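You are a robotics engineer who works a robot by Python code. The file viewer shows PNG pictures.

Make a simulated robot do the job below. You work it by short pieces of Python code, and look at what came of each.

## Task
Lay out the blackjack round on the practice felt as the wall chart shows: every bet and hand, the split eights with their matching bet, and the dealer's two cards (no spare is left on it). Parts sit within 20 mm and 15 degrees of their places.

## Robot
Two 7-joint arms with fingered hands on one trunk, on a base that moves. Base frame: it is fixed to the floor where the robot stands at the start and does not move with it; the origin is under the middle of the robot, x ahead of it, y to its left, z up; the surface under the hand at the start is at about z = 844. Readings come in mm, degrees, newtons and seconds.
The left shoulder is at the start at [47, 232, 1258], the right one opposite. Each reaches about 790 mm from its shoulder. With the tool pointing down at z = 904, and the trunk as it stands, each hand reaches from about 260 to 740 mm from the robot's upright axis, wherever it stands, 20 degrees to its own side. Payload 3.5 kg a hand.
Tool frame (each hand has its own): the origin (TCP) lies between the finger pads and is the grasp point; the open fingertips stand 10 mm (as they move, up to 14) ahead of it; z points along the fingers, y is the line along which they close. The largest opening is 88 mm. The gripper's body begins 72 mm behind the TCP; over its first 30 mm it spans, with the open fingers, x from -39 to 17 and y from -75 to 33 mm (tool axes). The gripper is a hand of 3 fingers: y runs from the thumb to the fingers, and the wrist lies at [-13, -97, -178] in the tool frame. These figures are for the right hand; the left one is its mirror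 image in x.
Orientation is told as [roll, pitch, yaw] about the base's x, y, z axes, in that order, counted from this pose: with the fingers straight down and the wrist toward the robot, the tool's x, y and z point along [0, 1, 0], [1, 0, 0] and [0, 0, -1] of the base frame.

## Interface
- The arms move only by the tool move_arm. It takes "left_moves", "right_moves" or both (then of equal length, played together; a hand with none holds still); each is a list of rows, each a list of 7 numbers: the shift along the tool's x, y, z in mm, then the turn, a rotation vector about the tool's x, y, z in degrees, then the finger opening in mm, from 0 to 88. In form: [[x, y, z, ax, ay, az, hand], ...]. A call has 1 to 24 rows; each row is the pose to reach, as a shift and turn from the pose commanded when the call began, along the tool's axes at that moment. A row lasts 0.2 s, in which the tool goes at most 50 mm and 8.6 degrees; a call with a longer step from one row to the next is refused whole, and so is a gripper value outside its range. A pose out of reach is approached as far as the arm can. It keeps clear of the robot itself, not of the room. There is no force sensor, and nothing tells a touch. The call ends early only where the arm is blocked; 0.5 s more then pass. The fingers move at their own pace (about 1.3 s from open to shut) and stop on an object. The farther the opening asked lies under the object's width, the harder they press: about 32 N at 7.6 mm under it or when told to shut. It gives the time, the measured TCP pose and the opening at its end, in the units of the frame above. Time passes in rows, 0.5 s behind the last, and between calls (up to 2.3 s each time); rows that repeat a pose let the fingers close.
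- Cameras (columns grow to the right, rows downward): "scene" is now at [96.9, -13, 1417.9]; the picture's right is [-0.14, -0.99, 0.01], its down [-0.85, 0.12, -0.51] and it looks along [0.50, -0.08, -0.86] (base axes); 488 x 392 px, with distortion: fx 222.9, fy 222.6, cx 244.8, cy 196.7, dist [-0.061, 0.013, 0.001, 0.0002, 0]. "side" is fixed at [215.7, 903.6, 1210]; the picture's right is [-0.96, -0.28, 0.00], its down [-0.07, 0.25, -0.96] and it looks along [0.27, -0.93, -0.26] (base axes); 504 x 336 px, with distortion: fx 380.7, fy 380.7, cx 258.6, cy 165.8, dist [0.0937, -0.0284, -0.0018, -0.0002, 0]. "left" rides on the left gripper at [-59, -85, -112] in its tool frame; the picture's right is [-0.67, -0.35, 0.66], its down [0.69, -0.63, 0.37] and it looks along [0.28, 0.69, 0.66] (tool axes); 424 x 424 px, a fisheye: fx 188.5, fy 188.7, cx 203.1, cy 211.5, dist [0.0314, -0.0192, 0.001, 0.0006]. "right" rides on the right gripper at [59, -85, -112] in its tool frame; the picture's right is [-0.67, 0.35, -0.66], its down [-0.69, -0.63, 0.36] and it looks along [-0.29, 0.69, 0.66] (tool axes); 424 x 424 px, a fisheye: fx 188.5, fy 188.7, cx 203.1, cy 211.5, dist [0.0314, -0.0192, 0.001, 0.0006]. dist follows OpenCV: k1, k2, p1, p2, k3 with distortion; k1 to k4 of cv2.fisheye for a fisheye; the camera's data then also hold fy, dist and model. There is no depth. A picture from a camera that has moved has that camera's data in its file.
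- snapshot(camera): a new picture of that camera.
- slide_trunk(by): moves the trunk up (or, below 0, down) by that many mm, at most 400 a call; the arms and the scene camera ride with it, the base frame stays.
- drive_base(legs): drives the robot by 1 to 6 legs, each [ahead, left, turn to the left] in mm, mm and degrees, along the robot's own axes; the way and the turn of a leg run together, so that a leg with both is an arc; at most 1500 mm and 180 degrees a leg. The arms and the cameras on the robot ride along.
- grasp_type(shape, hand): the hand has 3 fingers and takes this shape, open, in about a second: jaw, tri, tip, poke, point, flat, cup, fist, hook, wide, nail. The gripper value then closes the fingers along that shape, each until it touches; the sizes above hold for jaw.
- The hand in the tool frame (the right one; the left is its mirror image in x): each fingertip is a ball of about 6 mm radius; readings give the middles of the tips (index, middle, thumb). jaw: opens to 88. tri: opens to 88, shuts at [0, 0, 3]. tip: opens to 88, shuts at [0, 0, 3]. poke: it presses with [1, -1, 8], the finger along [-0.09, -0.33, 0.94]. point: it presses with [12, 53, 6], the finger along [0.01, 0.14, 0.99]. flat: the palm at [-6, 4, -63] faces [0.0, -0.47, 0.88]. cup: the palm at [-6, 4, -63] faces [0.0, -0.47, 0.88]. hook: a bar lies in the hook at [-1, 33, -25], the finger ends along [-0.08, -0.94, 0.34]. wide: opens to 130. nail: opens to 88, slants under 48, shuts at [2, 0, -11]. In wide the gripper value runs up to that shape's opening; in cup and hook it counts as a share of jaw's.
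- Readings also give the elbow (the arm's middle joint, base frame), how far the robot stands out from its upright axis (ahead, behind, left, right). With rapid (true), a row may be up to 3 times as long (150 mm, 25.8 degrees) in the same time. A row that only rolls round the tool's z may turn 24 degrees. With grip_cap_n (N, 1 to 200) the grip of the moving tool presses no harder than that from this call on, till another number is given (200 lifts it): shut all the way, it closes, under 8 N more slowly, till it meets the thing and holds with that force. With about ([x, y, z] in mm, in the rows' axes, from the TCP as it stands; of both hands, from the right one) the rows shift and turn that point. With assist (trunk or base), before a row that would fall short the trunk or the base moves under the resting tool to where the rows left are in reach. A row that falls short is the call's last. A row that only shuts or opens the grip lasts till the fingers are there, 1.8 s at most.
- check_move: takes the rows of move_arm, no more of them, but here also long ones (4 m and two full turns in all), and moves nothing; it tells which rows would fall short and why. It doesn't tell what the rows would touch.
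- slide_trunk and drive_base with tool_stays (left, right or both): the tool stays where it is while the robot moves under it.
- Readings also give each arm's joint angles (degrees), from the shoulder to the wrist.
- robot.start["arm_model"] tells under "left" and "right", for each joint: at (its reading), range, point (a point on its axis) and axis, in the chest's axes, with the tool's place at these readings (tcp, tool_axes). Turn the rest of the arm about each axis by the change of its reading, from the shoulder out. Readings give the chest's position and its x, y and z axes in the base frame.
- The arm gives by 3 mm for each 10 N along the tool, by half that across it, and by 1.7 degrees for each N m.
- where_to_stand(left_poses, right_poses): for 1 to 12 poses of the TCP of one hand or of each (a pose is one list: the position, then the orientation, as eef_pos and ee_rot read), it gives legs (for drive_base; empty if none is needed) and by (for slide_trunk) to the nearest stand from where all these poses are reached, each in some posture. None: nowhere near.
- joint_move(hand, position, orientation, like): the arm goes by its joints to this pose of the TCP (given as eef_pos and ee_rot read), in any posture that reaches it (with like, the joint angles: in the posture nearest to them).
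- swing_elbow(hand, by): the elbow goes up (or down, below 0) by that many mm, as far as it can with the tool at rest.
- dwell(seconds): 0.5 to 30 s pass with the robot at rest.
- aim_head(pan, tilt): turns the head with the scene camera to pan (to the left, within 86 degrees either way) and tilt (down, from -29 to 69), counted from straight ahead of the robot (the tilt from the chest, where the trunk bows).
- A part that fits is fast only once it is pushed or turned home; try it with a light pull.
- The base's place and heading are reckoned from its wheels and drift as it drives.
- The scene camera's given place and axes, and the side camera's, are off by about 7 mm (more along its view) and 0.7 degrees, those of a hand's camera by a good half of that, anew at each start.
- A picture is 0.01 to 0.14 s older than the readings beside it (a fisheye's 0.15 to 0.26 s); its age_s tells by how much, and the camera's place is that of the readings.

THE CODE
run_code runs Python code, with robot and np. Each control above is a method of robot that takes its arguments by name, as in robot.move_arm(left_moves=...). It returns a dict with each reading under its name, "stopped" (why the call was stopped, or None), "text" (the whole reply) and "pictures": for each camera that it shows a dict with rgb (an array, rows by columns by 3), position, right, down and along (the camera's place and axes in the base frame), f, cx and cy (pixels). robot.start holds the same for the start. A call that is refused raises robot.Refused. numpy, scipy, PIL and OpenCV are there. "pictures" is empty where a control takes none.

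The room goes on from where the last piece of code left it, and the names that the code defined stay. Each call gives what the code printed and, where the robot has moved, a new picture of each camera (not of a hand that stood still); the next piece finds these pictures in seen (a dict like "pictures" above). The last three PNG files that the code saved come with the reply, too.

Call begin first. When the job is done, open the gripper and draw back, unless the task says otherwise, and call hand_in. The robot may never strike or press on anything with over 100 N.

Request:
begin()

```text
The code runs in /workdir/runs/start0.
time_s: 0.0
left_eef_pos: [454.0, -50.7, 1164.7]
left_ee_rot: [0.1, -0.1, 0.0]
left_width: 87.6
left_shape: jaw
left_fingertips: [[-5.3, 48.8, 2.3], [8.0, 50.4, 2.4], [0.1, -49.9, 0.6]]
left_joint angles: [120.4, 33.6, -89.6, 101.5, 106.8, -91.2, 123.3]
left_elbow: [313.4, 243.6, 1403.6]
right_eef_pos: [342.7, -451.7, 1075.1]
right_ee_rot: [0.1, 0.0, 0.0]
right_width: 87.3
right_shape: jaw
right_fingertips: [[5.4, 48.4, 1.8], [-9.1, 49.8, 2.9], [0.1, -50.6, 1.5]]
right_joint angles: [2.3, 146.8, -39.0, 127.9, 43.4, 4.8, 85.4]
right_elbow: [57.6, -422.4, 1472.9]
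trunk travel left (down, up): [-307.0, 148.0]
robot x, y, heading: [-0.5, 2.2, 0.0]
stands out: [517.0, 230.0, 310.0, 514.0]
chest position: [-10.4, -2.2, 1230.7]
chest axes: [[0.9981, 0.0001, -0.0615], [0.0, 1.0, 0.0015], [0.0615, -0.0015, 0.9981]]
head pan, tilt: [-8.3, 55.9]
at 0 s; pictures: scene, right, left, side
```

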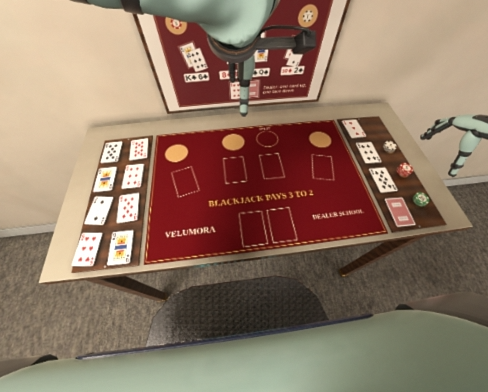

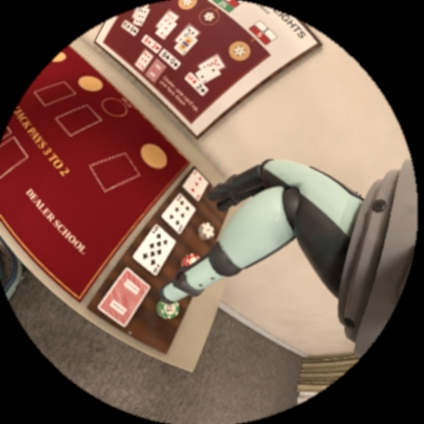

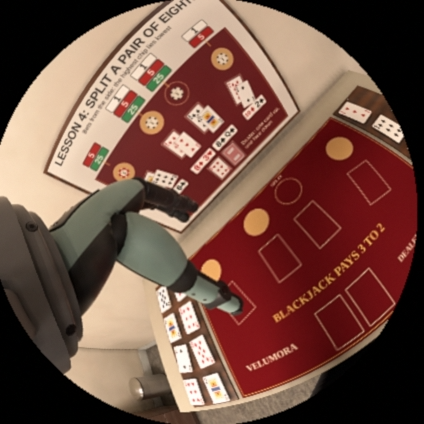

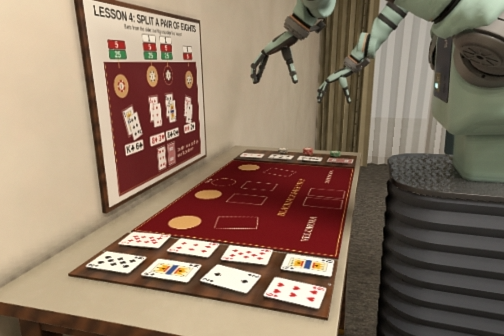

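```python
from PIL import Image
import cv2, json
print(robot.start.keys())
for k,v in robot.start['pictures'].items():
    print(k,{a:b for a,b in v.items() if a!='rgb'})
    im=Image.fromarray(v['rgb']); 
    if k!='right':
        im.resize((im.width*3,im.height*3),Image.LANCZOS).save(f'{k}.png')
print(robot.start['arm_model'])
```

```text
dict_keys(['stopped', 'text', 'time_s', 'left_eef_pos', 'left_ee_rot', 'left_width', 'left_shape', 'left_fingertips', 'left_joint angles', 'left_elbow', 'right_eef_pos', 'right_ee_rot', 'right_width', 'right_shape', 'right_fingertips', 'right_joint angles', 'right_elbow', 'trunk travel left (down, up)', 'robot x, y, heading', 'stands out', 'chest position', 'chest axes', 'head pan, tilt', 'pictures', 'arm_model'])
scene {'position': array([  96.9,  -13. , 1417.9]), 'right': array([-0.1433, -0.9897,  0.0074]), 'down': array([-0.8527,  0.1197, -0.5084]), 'along': array([ 0.5023, -0.0791, -0.8611]), 'f': 222.9, 'cx': 244.8, 'cy': 196.7, 'fy': 222.6, 'dist': array([-0.061 ,  0.013 ,  0.001 ,  0.0002,  0.    ]), 'model': 'radial', 'age_s': 0.033}
right {'position': array([ 258.4, -392.5, 1187.4]), 'right': array([ 0.3485, -0.6699,  0.6555]), 'down': array([-0.6294, -0.6855, -0.3659]), 'along': array([ 0.6946, -0.2852, -0.6606]), 'f': 188.5, 'cx': 203.1, 'cy': 211.5, 'fy': 188.7, 'dist': array([ 0.0314, -0.0192,  0.001 ,  0.0006]), 'model': 'fisheye', 'age_s': 0.185}
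left {'position': array([ 368.6, -108.6, 1276.2]), 'right': array([-0.3492, -0.6685, -0.6567]), 'down': array([-0.6292,  0.6866, -0.3643]), 'along': array([ 0.6944,  0.2859, -0.6604]), 'f': 188.5, 'cx': 203.1, 'cy': 211.5, 'fy': 188.7, 'dist': array([ 0.0314, -0.0192,  0.001 ,  0.0006]), 'model': 'fisheye', 'age_s': 0.18}
side {'position': array([ 215.7,  903.6, 1210. ]), 'right': array([-0.9614, -0.2751,  0.    ]), 'down': array([-0.0726,  0.2538, -0.9645]), 'along': array([ 0.2653, -0.9273, -0.2639]), 'f': 380.7, 'cx': 258.6, 'cy': 165.8, 'fy': 380.7, 'dist': array([ 0.0937, -0.0284, -0.0018, -0.0002,  0.    ]), 'model': 'radial', 'age_s': 0.073}
{'left': {'at': [120.39, 33.64, -89.6, 101.48, 106.8, -91.22, 123.35], 'range': [[-66.0, 170.0], [-23.0, 147.0], [-147.0, 147.0], [2.0, 144.0], [-164.0, 164.0], [-164.0, 164.0], [-172.0, 172.0]], 'point': [[37.6, 174.8, 0.8], [54.7, 233.4, 29.4], [129.4, 245.0, 79.0], [310.5, 244.2, 190.6], [341.8, 153.8, 182.9], [355.7, -34.1, 135.3], [391.6, -34.2, 93.6]], 'axis': [[0.0005, -0.9558, -0.2941], [-0.5075, -0.2536, 0.8234], [-0.8262, -0.1279, -0.5487], [0.5093, 0.2469, -0.8244], [-0.0716, 0.9668, 0.2453], [-0.8742, 0.4764, -0.0938], [-0.6525, 0.0017, 0.7578]], 'slides': [False, False, False, False, False, False, False], 'tcp': [464.0, -47.2, -35.9], 'tool_axes': [[0.0006, 1.0, -0.0017], [0.9979, -0.0005, 0.0651], [0.0651, -0.0017, -0.9979]]}, 'right': {'at': [2.32, 146.79, -39.04, 127.85, 43.44, 4.81, 85.37], 'range': [[-66.0, 170.0], [-23.0, 147.0], [-147.0, 147.0], [2.0, 144.0], [-164.0, 164.0], [-164.0, 164.0], [-172.0, 172.0]], 'point': [[37.6, -171.2, 1.3], [38.4, -238.6, 1.5], [35.9, -288.0, 77.1], [53.1, -418.1, 244.5], [125.6, -446.5, 188.5], [251.1, -460.9, 40.7], [286.9, -460.9, -1.0]], 'axis': [[-0.0006, -0.9549, 0.2969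], [-0.9991, -0.0119, -0.0406], [-0.0275, -0.5466, 0.8369], [0.6043, 0.6578, 0.4495], [0.6456, -0.0737, -0.7601], [0.9809, -0.0695, 0.1818], [0.6506, -0.0012, -0.7594]], 'slides': [False, False, False, False, False, False, False], 'tcp': [358.9, -448.5, -130.7], 'tool_axes': [[-0.0001, 1.0, -0.0017], [0.998, 0.0002, 0.0625], [0.0625, -0.0017, -0.998]]}}
at 0 s; pictures: scene.png, left.png, side.png
```

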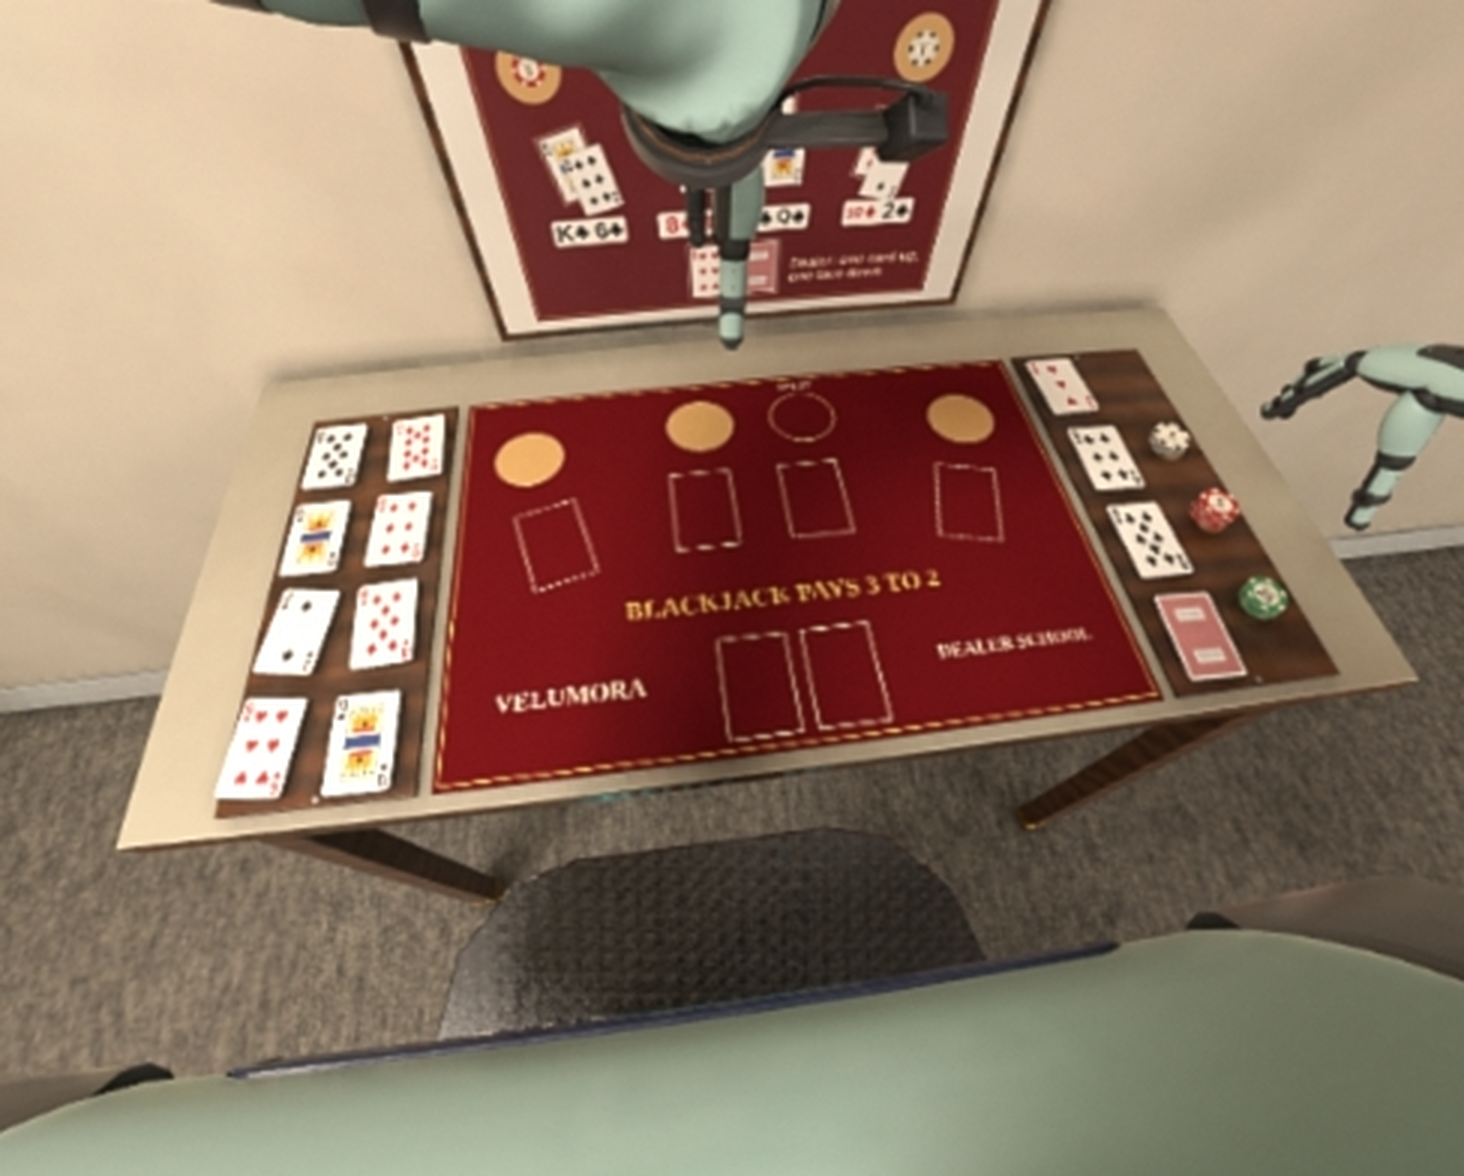

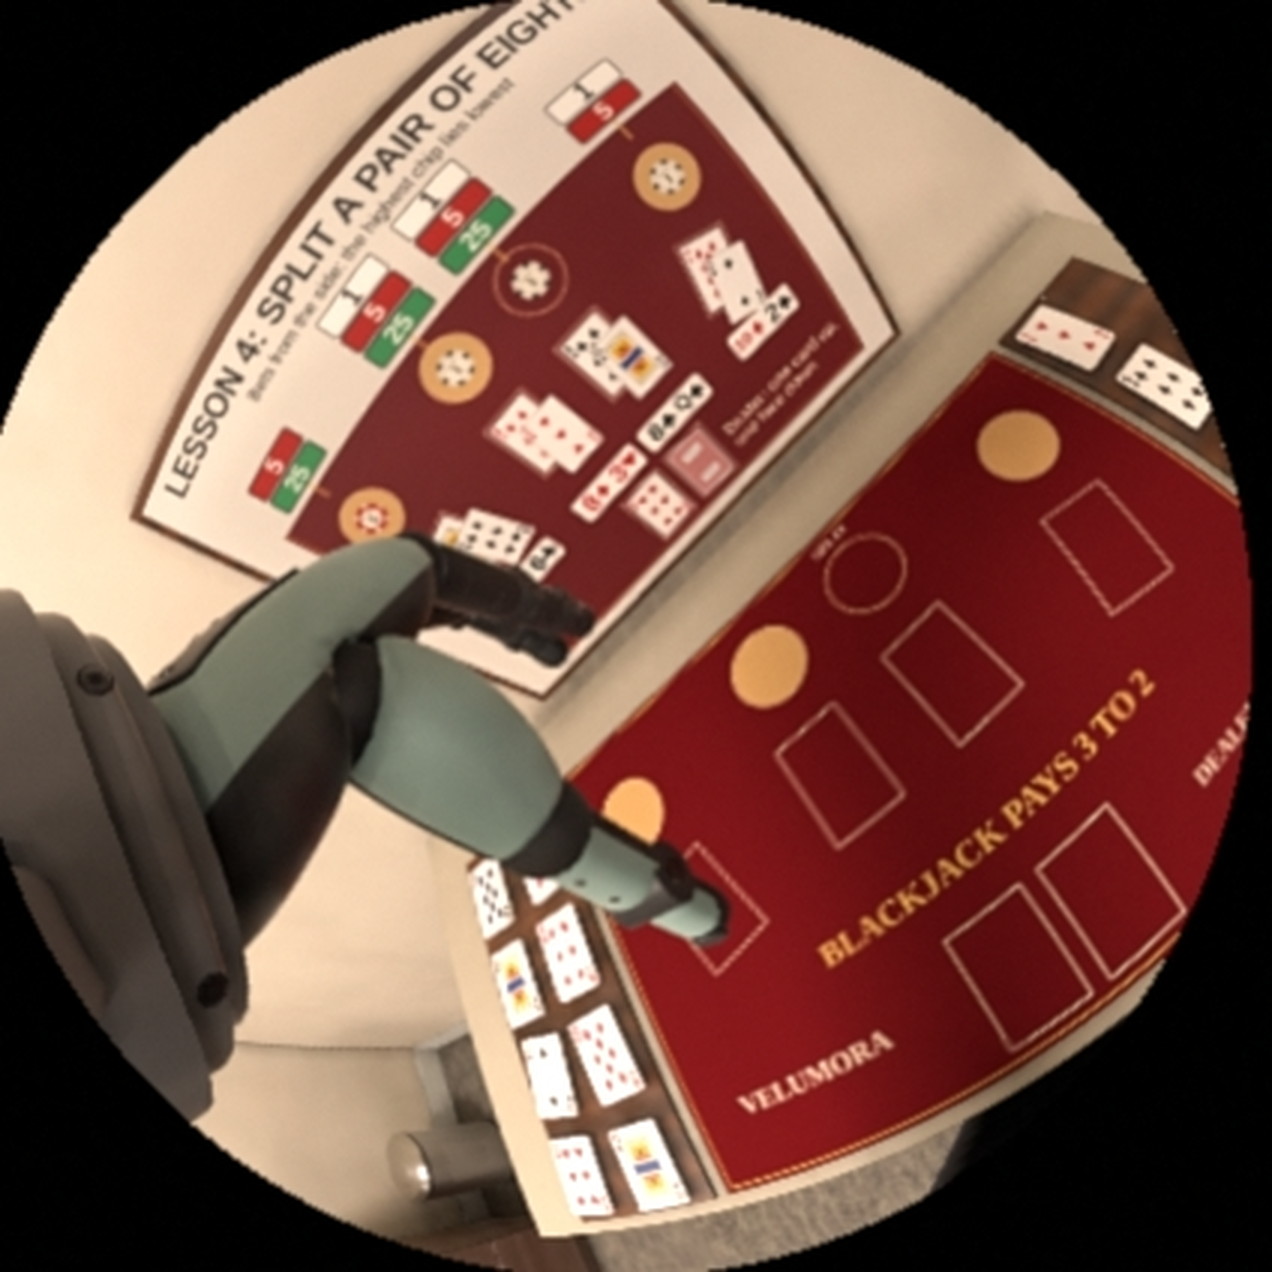

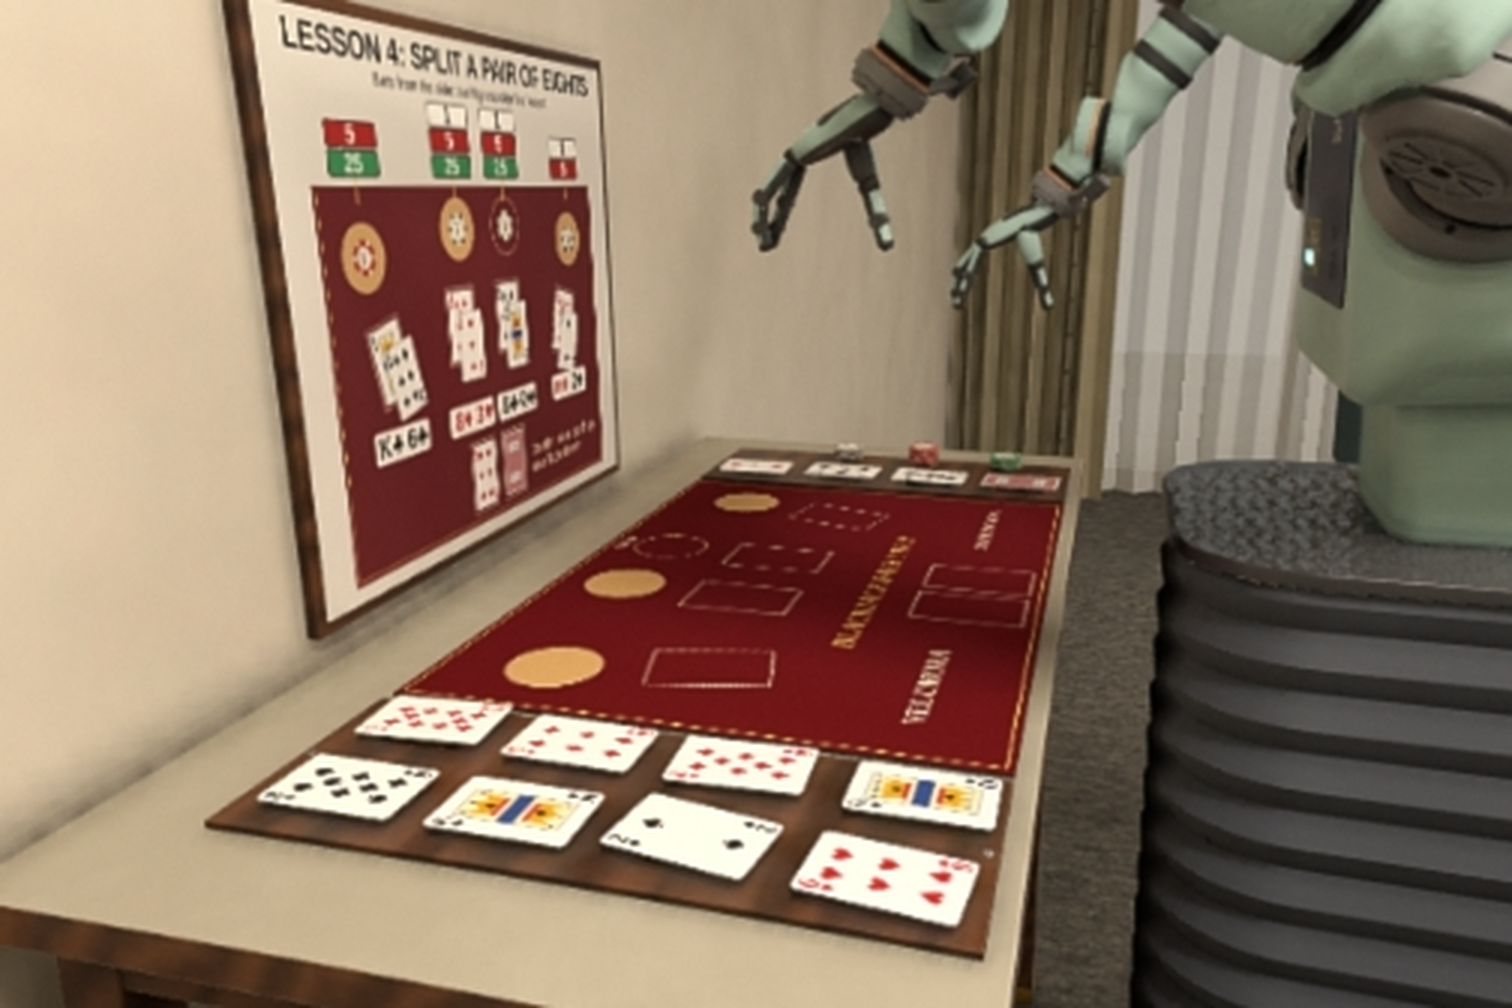

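```python
from scipy.spatial.transform import Rotation as Rot
from PIL import ImageDraw
def project(c,P):
    P=np.asarray(P,float); sh=P.shape[:-1]; P=P.reshape(-1,3)-c['position']
    X=P@c['right']; Y=P@c['down']; Z=P@c['along']; d=c['dist']
    if c['model']=='fisheye':
        r=np.hypot(X,Y)+1e-9; th=np.arctan2(r,Z)
        td=th*(1+d[0]*th**2+d[1]*th**4+d[2]*th**6+d[3]*th**8)
        u=c['f']*td*X/r+c['cx']; v=c['fy']*td*Y/r+c['cy']
    else:
        Z=np.where(Z<1,1,Z)
        x=X/Z;y=Y/Z;r2=x*x+y*y; k=1+d[0]*r2+d[1]*r2**2+d[4]*r2**3
        xd=x*k+2*d[2]*x*y+d[3]*(r2+2*x*x); yd=y*k+d[2]*(r2+2*y*y)+2*d[3]*x*y
        u=c['f']*xd+c['cx']; v=c['fy']*yd+c['cy']
    return np.stack([u,v],-1).reshape(sh+(2,))
def ray(c,uv):
    uv=np.asarray(uv,float).reshape(-1,1,2)
    K=np.array([[c['f'],0,c['cx']],[0,c['fy'],c['cy']],[0,0,1]])
    if c['model']=='fisheye': n=cv2.fisheye.undistortPoints(uv,K,np.array(c['dist'],float))
    else: n=cv2.undistortPoints(uv,K,np.array(c['dist'],float))
    n=n.reshape(-1,2)
    D=n[:,:1]*c['right']+n[:,1:]*c['down']+c['along']
    return D/np.linalg.norm(D,axis=1,keepdims=True)
def back(c,uv,z):
    D=ray(c,uv); t=(z-c['position'][2])/D[:,2]
    return c['position']+D*t[:,None]
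def ortho(c,z,x0,x1,y0,y1,s=2):
    # image up = +x, image left = +y
    xs=x1-(np.arange(int((x1-x0)*s))+.5)/s; ys=y1-(np.arange(int((y1-y0)*s))+.5)/s
    X,Y=np.meshgrid(xs,ys,indexing='ij')
    uv=project(c,np.stack([X,Y,np.full_like(X,z)],-1)).astype(np.float32)
    return cv2.remap(c['rgb'],uv[...,0],uv[...,1],cv2.INTER_CUBIC)
def grid(img,x0,x1,y0,y1,s,step=50):
    im=Image.fromarray(img); d=ImageDraw.Draw(im,'RGBA')
    for x in range(int(np.ceil(x0/step))*step,int(x1)+1,step):
        r=(x1-x)*s; d.line([(0,r),(im.width,r)],fill=(0,255,255,70)); d.text((2,r),str(x),fill=(0,255,255,255))
    for y in range(int(np.ceil(y0/step))*step,int(y1)+1,step):
        q=(y1-y)*s; d.line([(q,0),(q,im.height)],fill=(0,255,255,70)); d.text((q+2,2),str(y),fill=(0,255,255,255))
    return im
def so(c,name,z,x0,x1,y0,y1,s=2,step=50):
    im=grid(ortho(c,z,x0,x1,y0,y1,s),x0,x1,y0,y1,s,step); im.save(name); return im
def big(c,name,k=3,box=None):
    im=Image.fromarray(c['rgb'])
    if box: im=im.crop(box)
    im.resize((im.width*k,im.height*k),Image.LANCZOS).save(name)
P0=robot.start['pictures']
so(P0['scene'],'a.png',844,200,700,-600,600,1.4)
so(P0['side'],'b.png',844,200,700,-600,600,1.4)
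so(P0['right'],'c.png',844,200,700,-600,600,1.4)
```

```text
at 0 s; pictures: a.png, b.png, c.png
```

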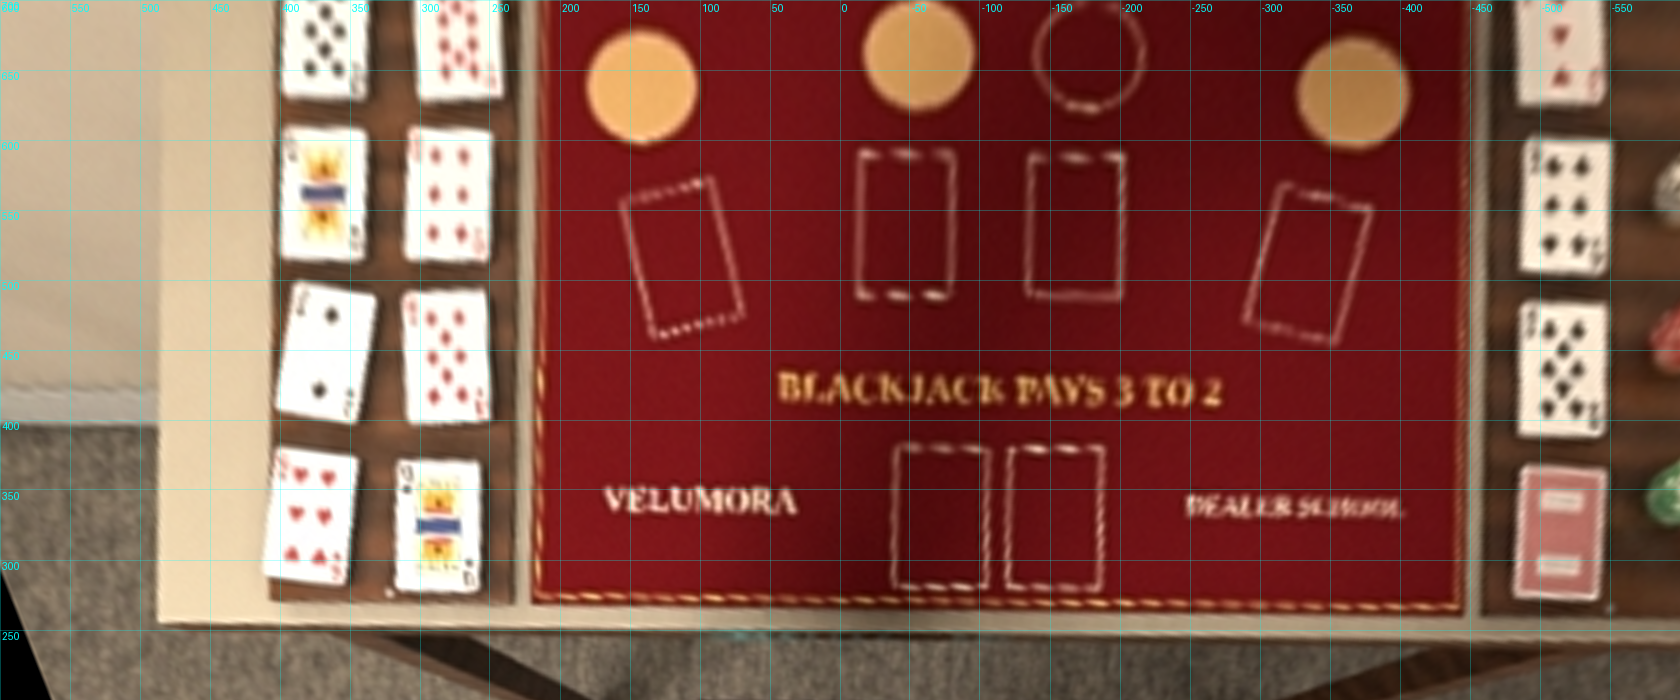

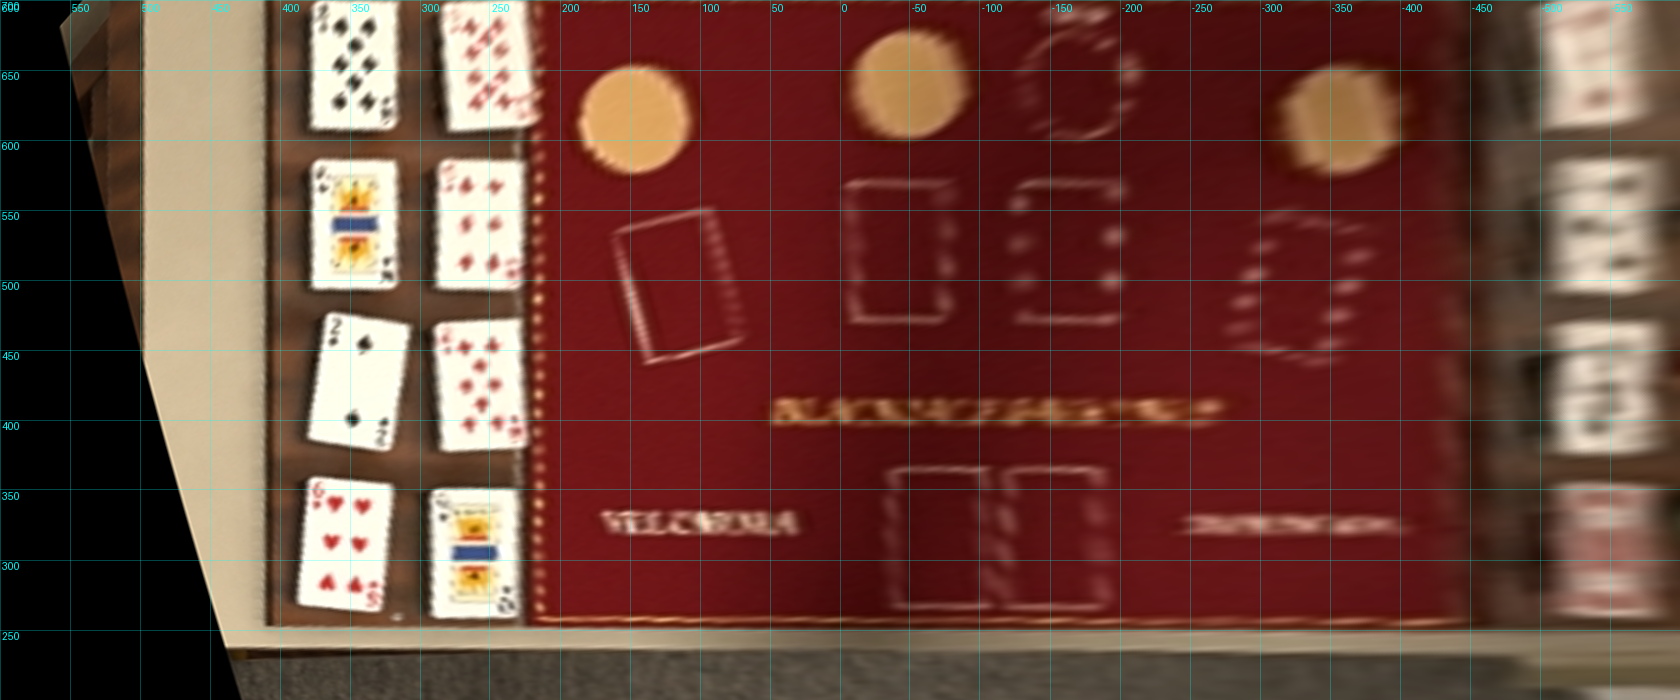

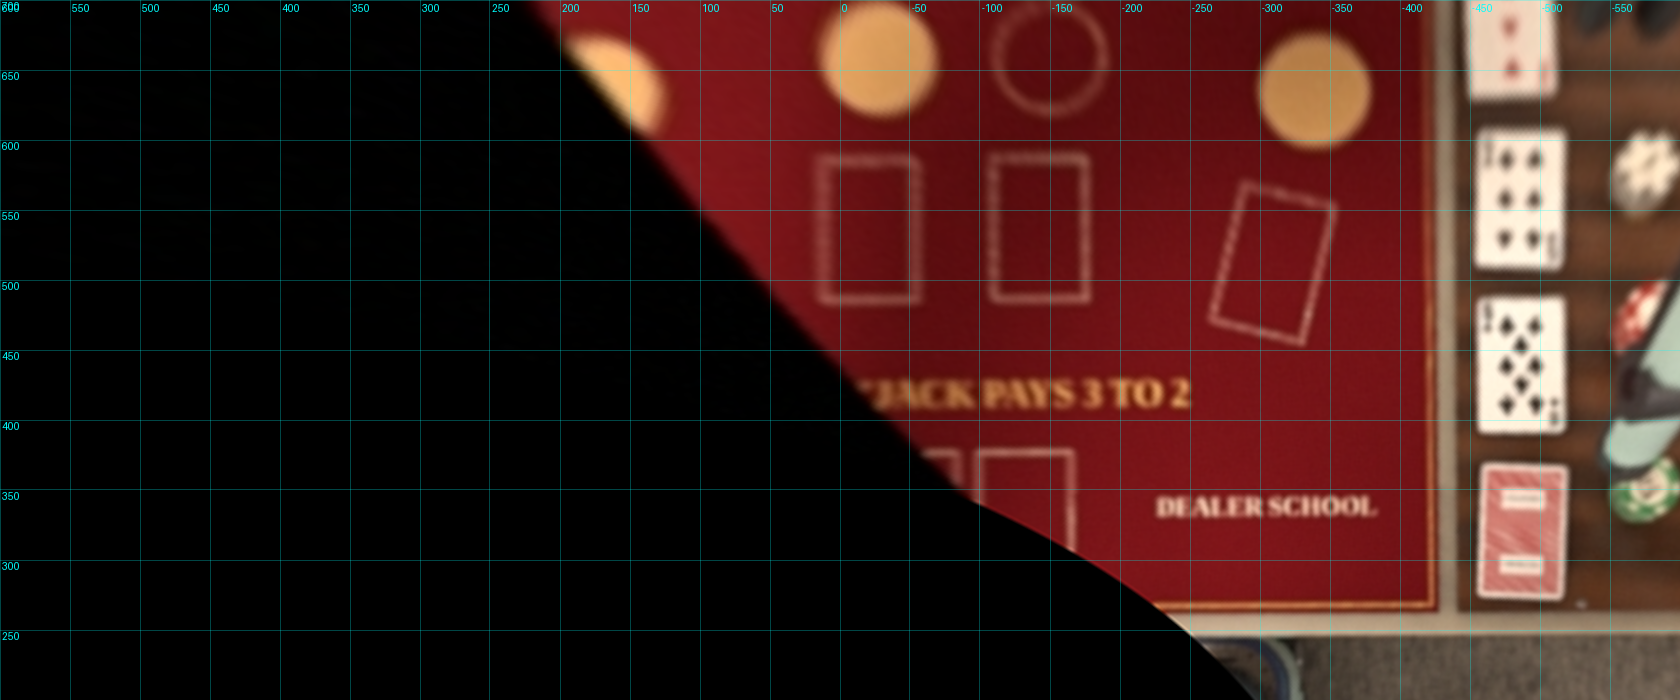

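```python
R0=np.array([[0,1,0],[1,0,0],[0,0,-1.]]).T
def RM(rpy): return Rot.from_euler('xyz',rpy,degrees=True).as_matrix()@R0
def RPY(R): return Rot.from_matrix(R@R0.T).as_euler('xyz',degrees=True)
def tri(obs):
    A=np.zeros((3,3));b=np.zeros(3)
    for c,uv in obs:
        d=ray(c,uv)[0]; M=np.eye(3)-np.outer(d,d); A+=M; b+=M@c['position']
    p=np.linalg.solve(A,b)
    return p,[np.round(project(c,p)-np.array(uv),1) for c,uv in obs]
t=lambda u,v:((u+.5)/3-.5,(v+.5)/3-.5)
print(tri([(P0['scene'],t(503,338)),(P0['side'],t(316,637)),(P0['left'],t(545,698))]))
print(tri([(P0['scene'],t(957,301)),(P0['side'],t(620,468)),(P0['left'],t(899,333))]))
print(tri([(P0['side'],t(600,60)),(P0['right'],(321,43))]))
print('circle L',tri([(P0['scene'],t(529,459)),(P0['side'],t(554,666))]))
print('circle M',tri([(P0['scene'],t(699,426)),(P0['side'],t(624,583)),(P0['left'],t(769,666))]))
print('Q',tri([(P0['scene'],t(362,741)),(P0['side'],t(924,793)),(P0['left'],t(648,1165))]))
print('K',tri([(P0['scene'],t(316,537)),(P0['side'],t(516,809)),(P0['left'],t(516,985))]))
S=dict(robot.start)
def upd(r):
    for k,v in r.items():
        if k not in('pictures',): S[k]=v
    return r
print(robot.start['text'])
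```

```text
(array([808.95978962, 175.58250384, 866.36062101]), [array([-1.,  3.]), array([-1.3, -2.9]), array([ 0.5, -1.6])])
(array([ 802.2627599 , -400.81623729,  869.39335711]), [array([-2.7,  2.6]), array([-1.5, -1.7]), array([ 2.2, -2.2])])
(array([ 790.37911461, -381.13783976, 1342.1217478 ]), [array([ 0.1, -0.3]), array([-0.3,  0.2])])
circle L (array([624.71474694, 139.27066254, 845.56335939]), [array([0.5, 2.4]), array([-2.4, -2.4])])
circle M (array([644.18247426, -49.31853446, 849.40638575]), [array([-1.4,  2.5]), array([-1.4, -2.1]), array([ 1.2, -1.6])])
Q (array([309.4631545 , 280.42759514, 858.92838049]), [array([-1. ,  3.3]), array([-4.3, -2.6]), array([ 0.8, -0.3])])
K (array([536.61433414, 359.3947646 , 859.2782531 ]), [array([-1.1,  3.1]), array([-2.6, -3.9]), array([ 0.8, -1.2])])
time_s: 0.0
left_eef_pos: [454.0, -50.7, 1164.7]
left_ee_rot: [0.1, -0.1, 0.0]
left_width: 87.6
left_shape: jaw
left_fingertips: [[-5.3, 48.8, 2.3], [8.0, 50.4, 2.4], [0.1, -49.9, 0.6]]
left_joint angles: [120.4, 33.6, -89.6, 101.5, 106.8, -91.2, 123.3]
left_elbow: [313.4, 243.6, 1403.6]
right_eef_pos: [342.7, -451.7, 1075.1]
right_ee_rot: [0.1, 0.0, 0.0]
right_width: 87.3
right_shape: jaw
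right_fingertips: [[5.4, 48.4, 1.8], [-9.1, 49.8, 2.9], [0.1, -50.6, 1.5]]
right_joint angles: [2.3, 146.8, -39.0, 127.9, 43.4, 4.8, 85.4]
right_elbow: [57.6, -422.4, 1472.9]
trunk travel left (down, up): [-307.0, 148.0]
robot x, y, heading: [-0.5, 2.2, 0.0]
stands out: [517.0, 230.0, 310.0, 514.0]
chest position: [-10.4, -2.2, 1230.7]
chest axes: [[0.9981, 0.0001, -0.0615], [0.0, 1.0, 0.0015], [0.0615, -0.0015, 0.9981]]
head pan, tilt: [-8.3, 55.9]
at 0 s; pictures: none, as the robot has not moved
```

```python
CMD={h:(np.array(S[h+'_eef_pos'],float),RM([0,0,0])) for h in('left','right')}
W={'left':88,'right':88}
def meas(h): return np.array(S[h+'_eef_pos'],float),RM(S[h+'_ee_rot'])
def sync(h): CMD[h]=meas(h)
def plan(h,wps,step=40,astep=7.5):
    # wps: list of (pos,R,width[,step]) in base frame -> list of absolute poses
    p,R=CMD[h]; out=[]
    for wp in wps:
        q,Q,w=wp[:3]; st=wp[3] if len(wp)>3 else step
        q=np.array(q,float); rv=Rot.from_matrix(R.T@Q).as_rotvec()
        n=max(1,int(np.ceil(max(np.linalg.norm(q-p)/st,np.degrees(np.linalg.norm(rv))/astep)-1e-6)))
        for i in range(1,n+1): out.append((p+(q-p)*i/n,R@Rot.from_rotvec(rv*i/n).as_matrix(),w))
        p,R=q,Q
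    return out
def rows(h,poses):
    p,R=CMD[h]
    return [[*map(float,R.T@(q-p)),*map(float,Rot.from_matrix(R.T@Q).as_rotvec(degrees=True)),float(w)] for q,Q,w in poses]
def run(h,wps,step=40,astep=7.5,verbose=True,**kw):
    poses=plan(h,wps,step,astep); r=None
    for i in range(0,len(poses),24):
        ch=poses[i:i+24]
        r=upd(robot.move_arm(**{h+'_moves':rows(h,ch)},**kw))
        CMD[h]=(ch[-1][0],ch[-1][1]); W[h]=ch[-1][2]
        p,R=meas(h); e=p-CMD[h][0]
        if r['stopped'] or np.linalg.norm(e)>15:
            print('STOP',r['stopped'],r['text']); sync(h); raise RuntimeError('stopped')
    if verbose: print(h,'at',S[h+'_eef_pos'],S[h+'_ee_rot'],'w',S[h+'_width'],'err',np.round(e,1),'t',S['time_s'])
    return r
def go(h,pos,rpy,w=None,**kw):
    return run(h,[(pos,RM(rpy),W[h] if w is None else w)],**kw)
def chk(h,wps):
    poses=[(np.array(q,float),RM(a),W[h]) for q,a in wps]
    r=robot.check_move(**{h+'_moves':rows(h,poses)}); print(r['text'])
chk('left',[([600,-20,1130],[0,-35,-20])])
```

```text
every row is in reach
left fingertips at the last pose, as now bent (base frame): [[635.0, -38.0, 1158.0], [641.0, -25.0, 1158.0], [560.0, -5.0, 1102.0]]
at 0 s; pictures: scene, side
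```

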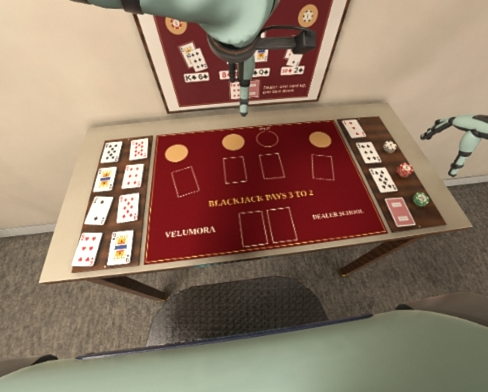

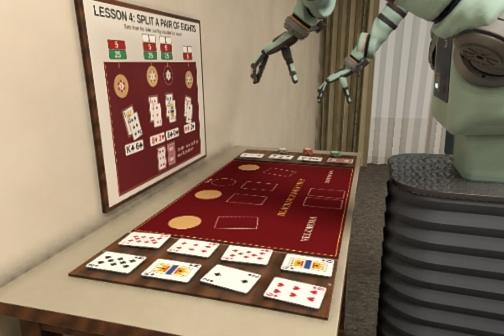

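```python
r=go('left',[620,90,1040],[0,-25,-20])
def wall(c,name,y0=-410,y1=190,z0=850,z1=1360,s=2.4,x=800):
    ys=y1-(np.arange(int((y1-y0)*s))+.5)/s; zs=z1-(np.arange(int((z1-z0)*s))+.5)/s
    Z,Y=np.meshgrid(zs,ys,indexing='ij')
    uv=project(c,np.stack([np.full_like(Y,x),Y,Z],-1)).astype(np.float32)
    img=cv2.remap(c['rgb'],uv[...,0],uv[...,1],cv2.INTER_CUBIC); Image.fromarray(img).save(name); return img
LOG=[]
def snap(cam):
    r=robot.snapshot(camera=cam); c=r['pictures'][cam]
    c['S']={k:v for k,v in S.items() if k not in('text','arm_model')}; c['name']=cam; LOG.append(c); return c
c=snap('left'); wall(c,'a.png')
print(S['text'])
```

```text
left at [617.3, 91.5, 1041.6] [0.3, -25.1, -20.2] w 87.8 err [-2.7  1.5  1.6] t 2.5
time_s: 2.5
left_eef_pos: [617.3, 91.5, 1041.6]
left_ee_rot: [0.3, -25.1, -20.2]
left_width: 87.8
left_shape: jaw
left_fingertips: [[-5.3, 48.8, 2.3], [8.0, 50.4, 2.4], [0.1, -49.9, 0.6]]
left_joint angles: [86.1, 52.4, -90.7, 97.3, 34.1, -45.3, 98.2]
left_elbow: [311.9, 383.1, 1257.3]
right_eef_pos: [342.8, -451.2, 1075.0]
right_ee_rot: [0.1, 0.1, 0.0]
right_width: 87.3
right_shape: jaw
right_fingertips: [[5.4, 48.4, 1.8], [-9.1, 49.8, 2.9], [0.1, -50.6, 1.5]]
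right_joint angles: [2.3, 146.8, -39.2, 127.8, 43.4, 5.1, 85.3]
right_elbow: [60.7, -420.2, 1470.5]
left joints allow a turn about the tool's z of: [130.0, -80.0]
trunk travel left (down, up): [-307.0, 148.0]
robot x, y, heading: [-0.5, 2.2, 0.0]
stands out: [674.0, 230.0, 456.0, 513.0]
chest position: [-10.1, -1.1, 1232.0]
chest axes: [[0.9981, 0.0001, -0.0619], [0.0, 1.0, 0.0006], [0.0619, -0.0006, 0.9981]]
head pan, tilt: [-8.3, 55.9]
at 2 s; pictures: scene, left, side, a.png
```

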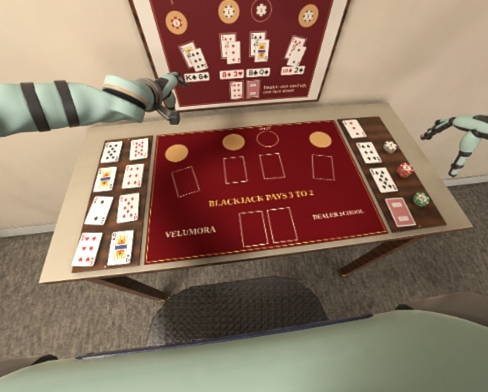

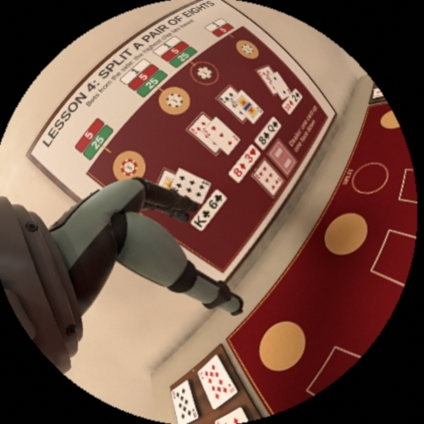

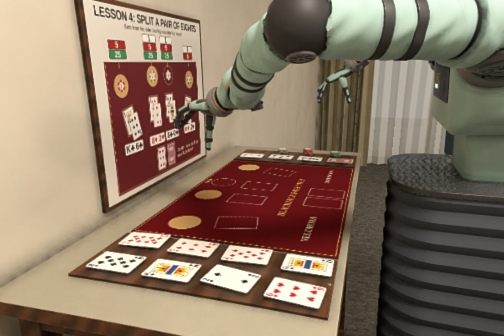

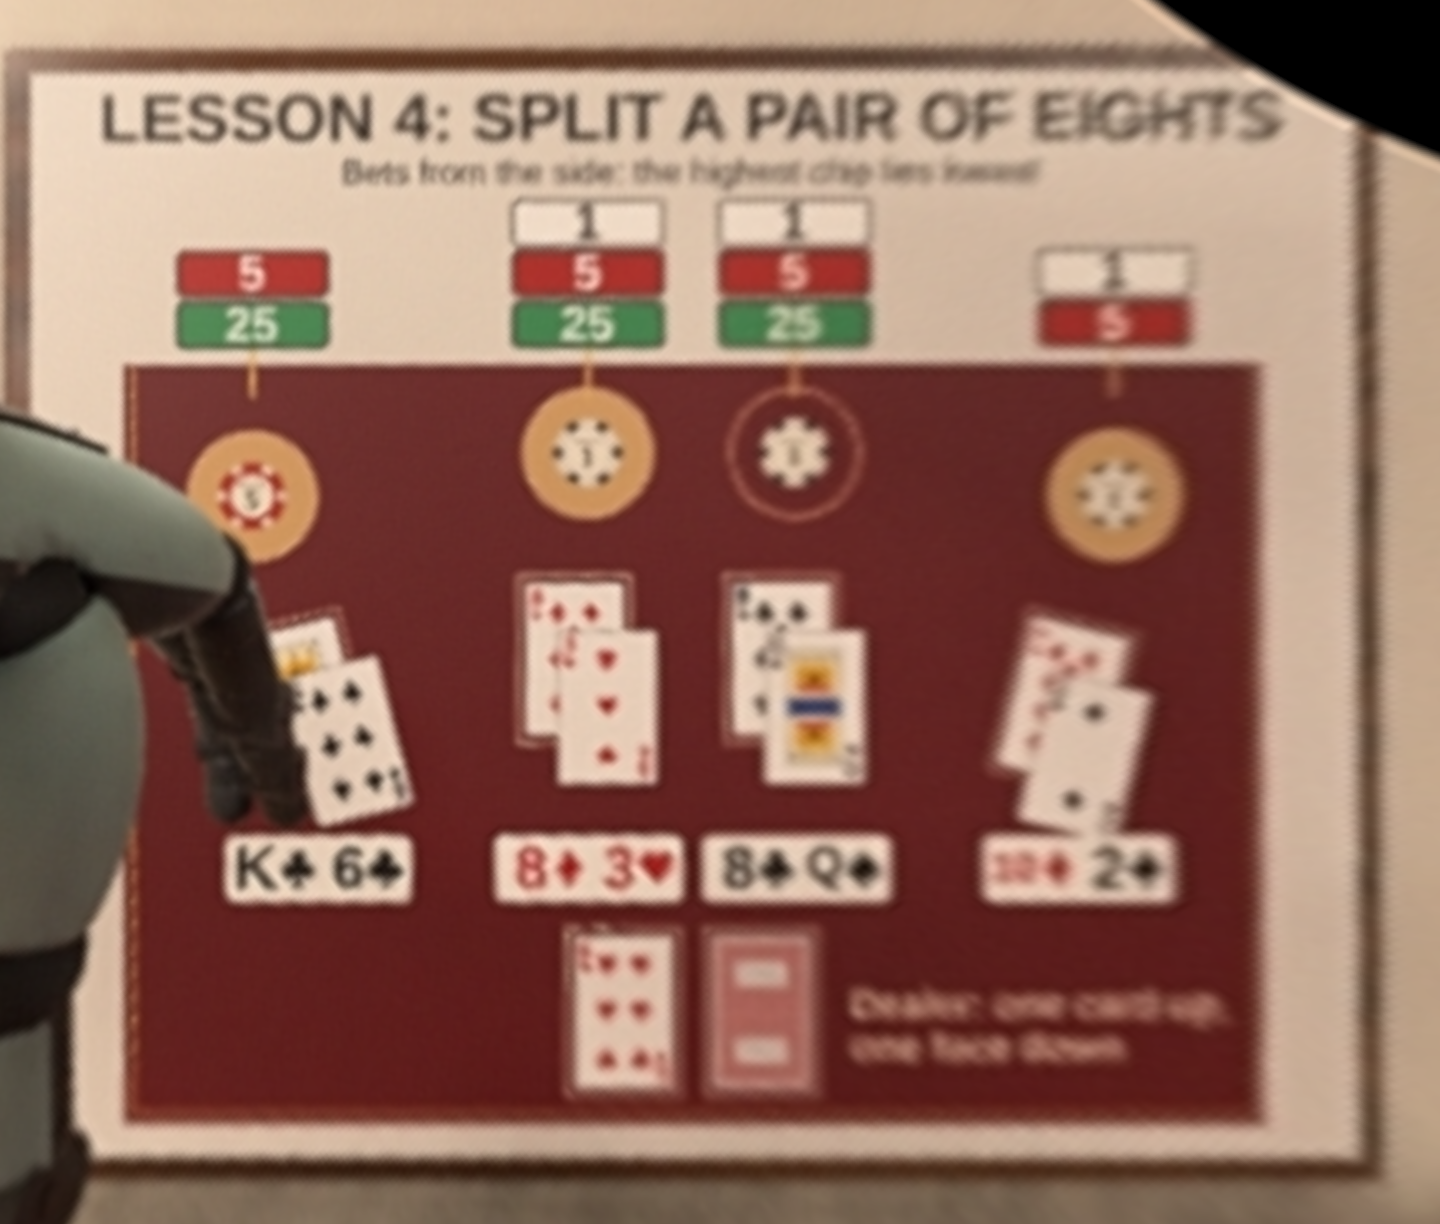

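```python
go('left',[660,160,1000],[0,-25,-20]); c=snap('left'); wall(c,'a.png',y0=-150,y1=190,z0=870,z1=1200,s=3.5); CW1=c
go('left',[690,-20,960],[0,-25,-20]); c=snap('left'); wall(c,'b.png',y0=-390,y1=50,z0=870,z1=1200,s=3.5); CW2=c
```

```text
left at [658.7, 160.2, 1000.0] [0.2, -25.1, -20.2] w 87.8 err [-1.3  0.2  0. ] t 3.6
left at [689.0, -18.6, 959.9] [0.3, -25.1, -20.2] w 87.8 err [-1.   1.4 -0.1] t 5.1
at 5 s; pictures: scene, left, side, a.png, b.png
```

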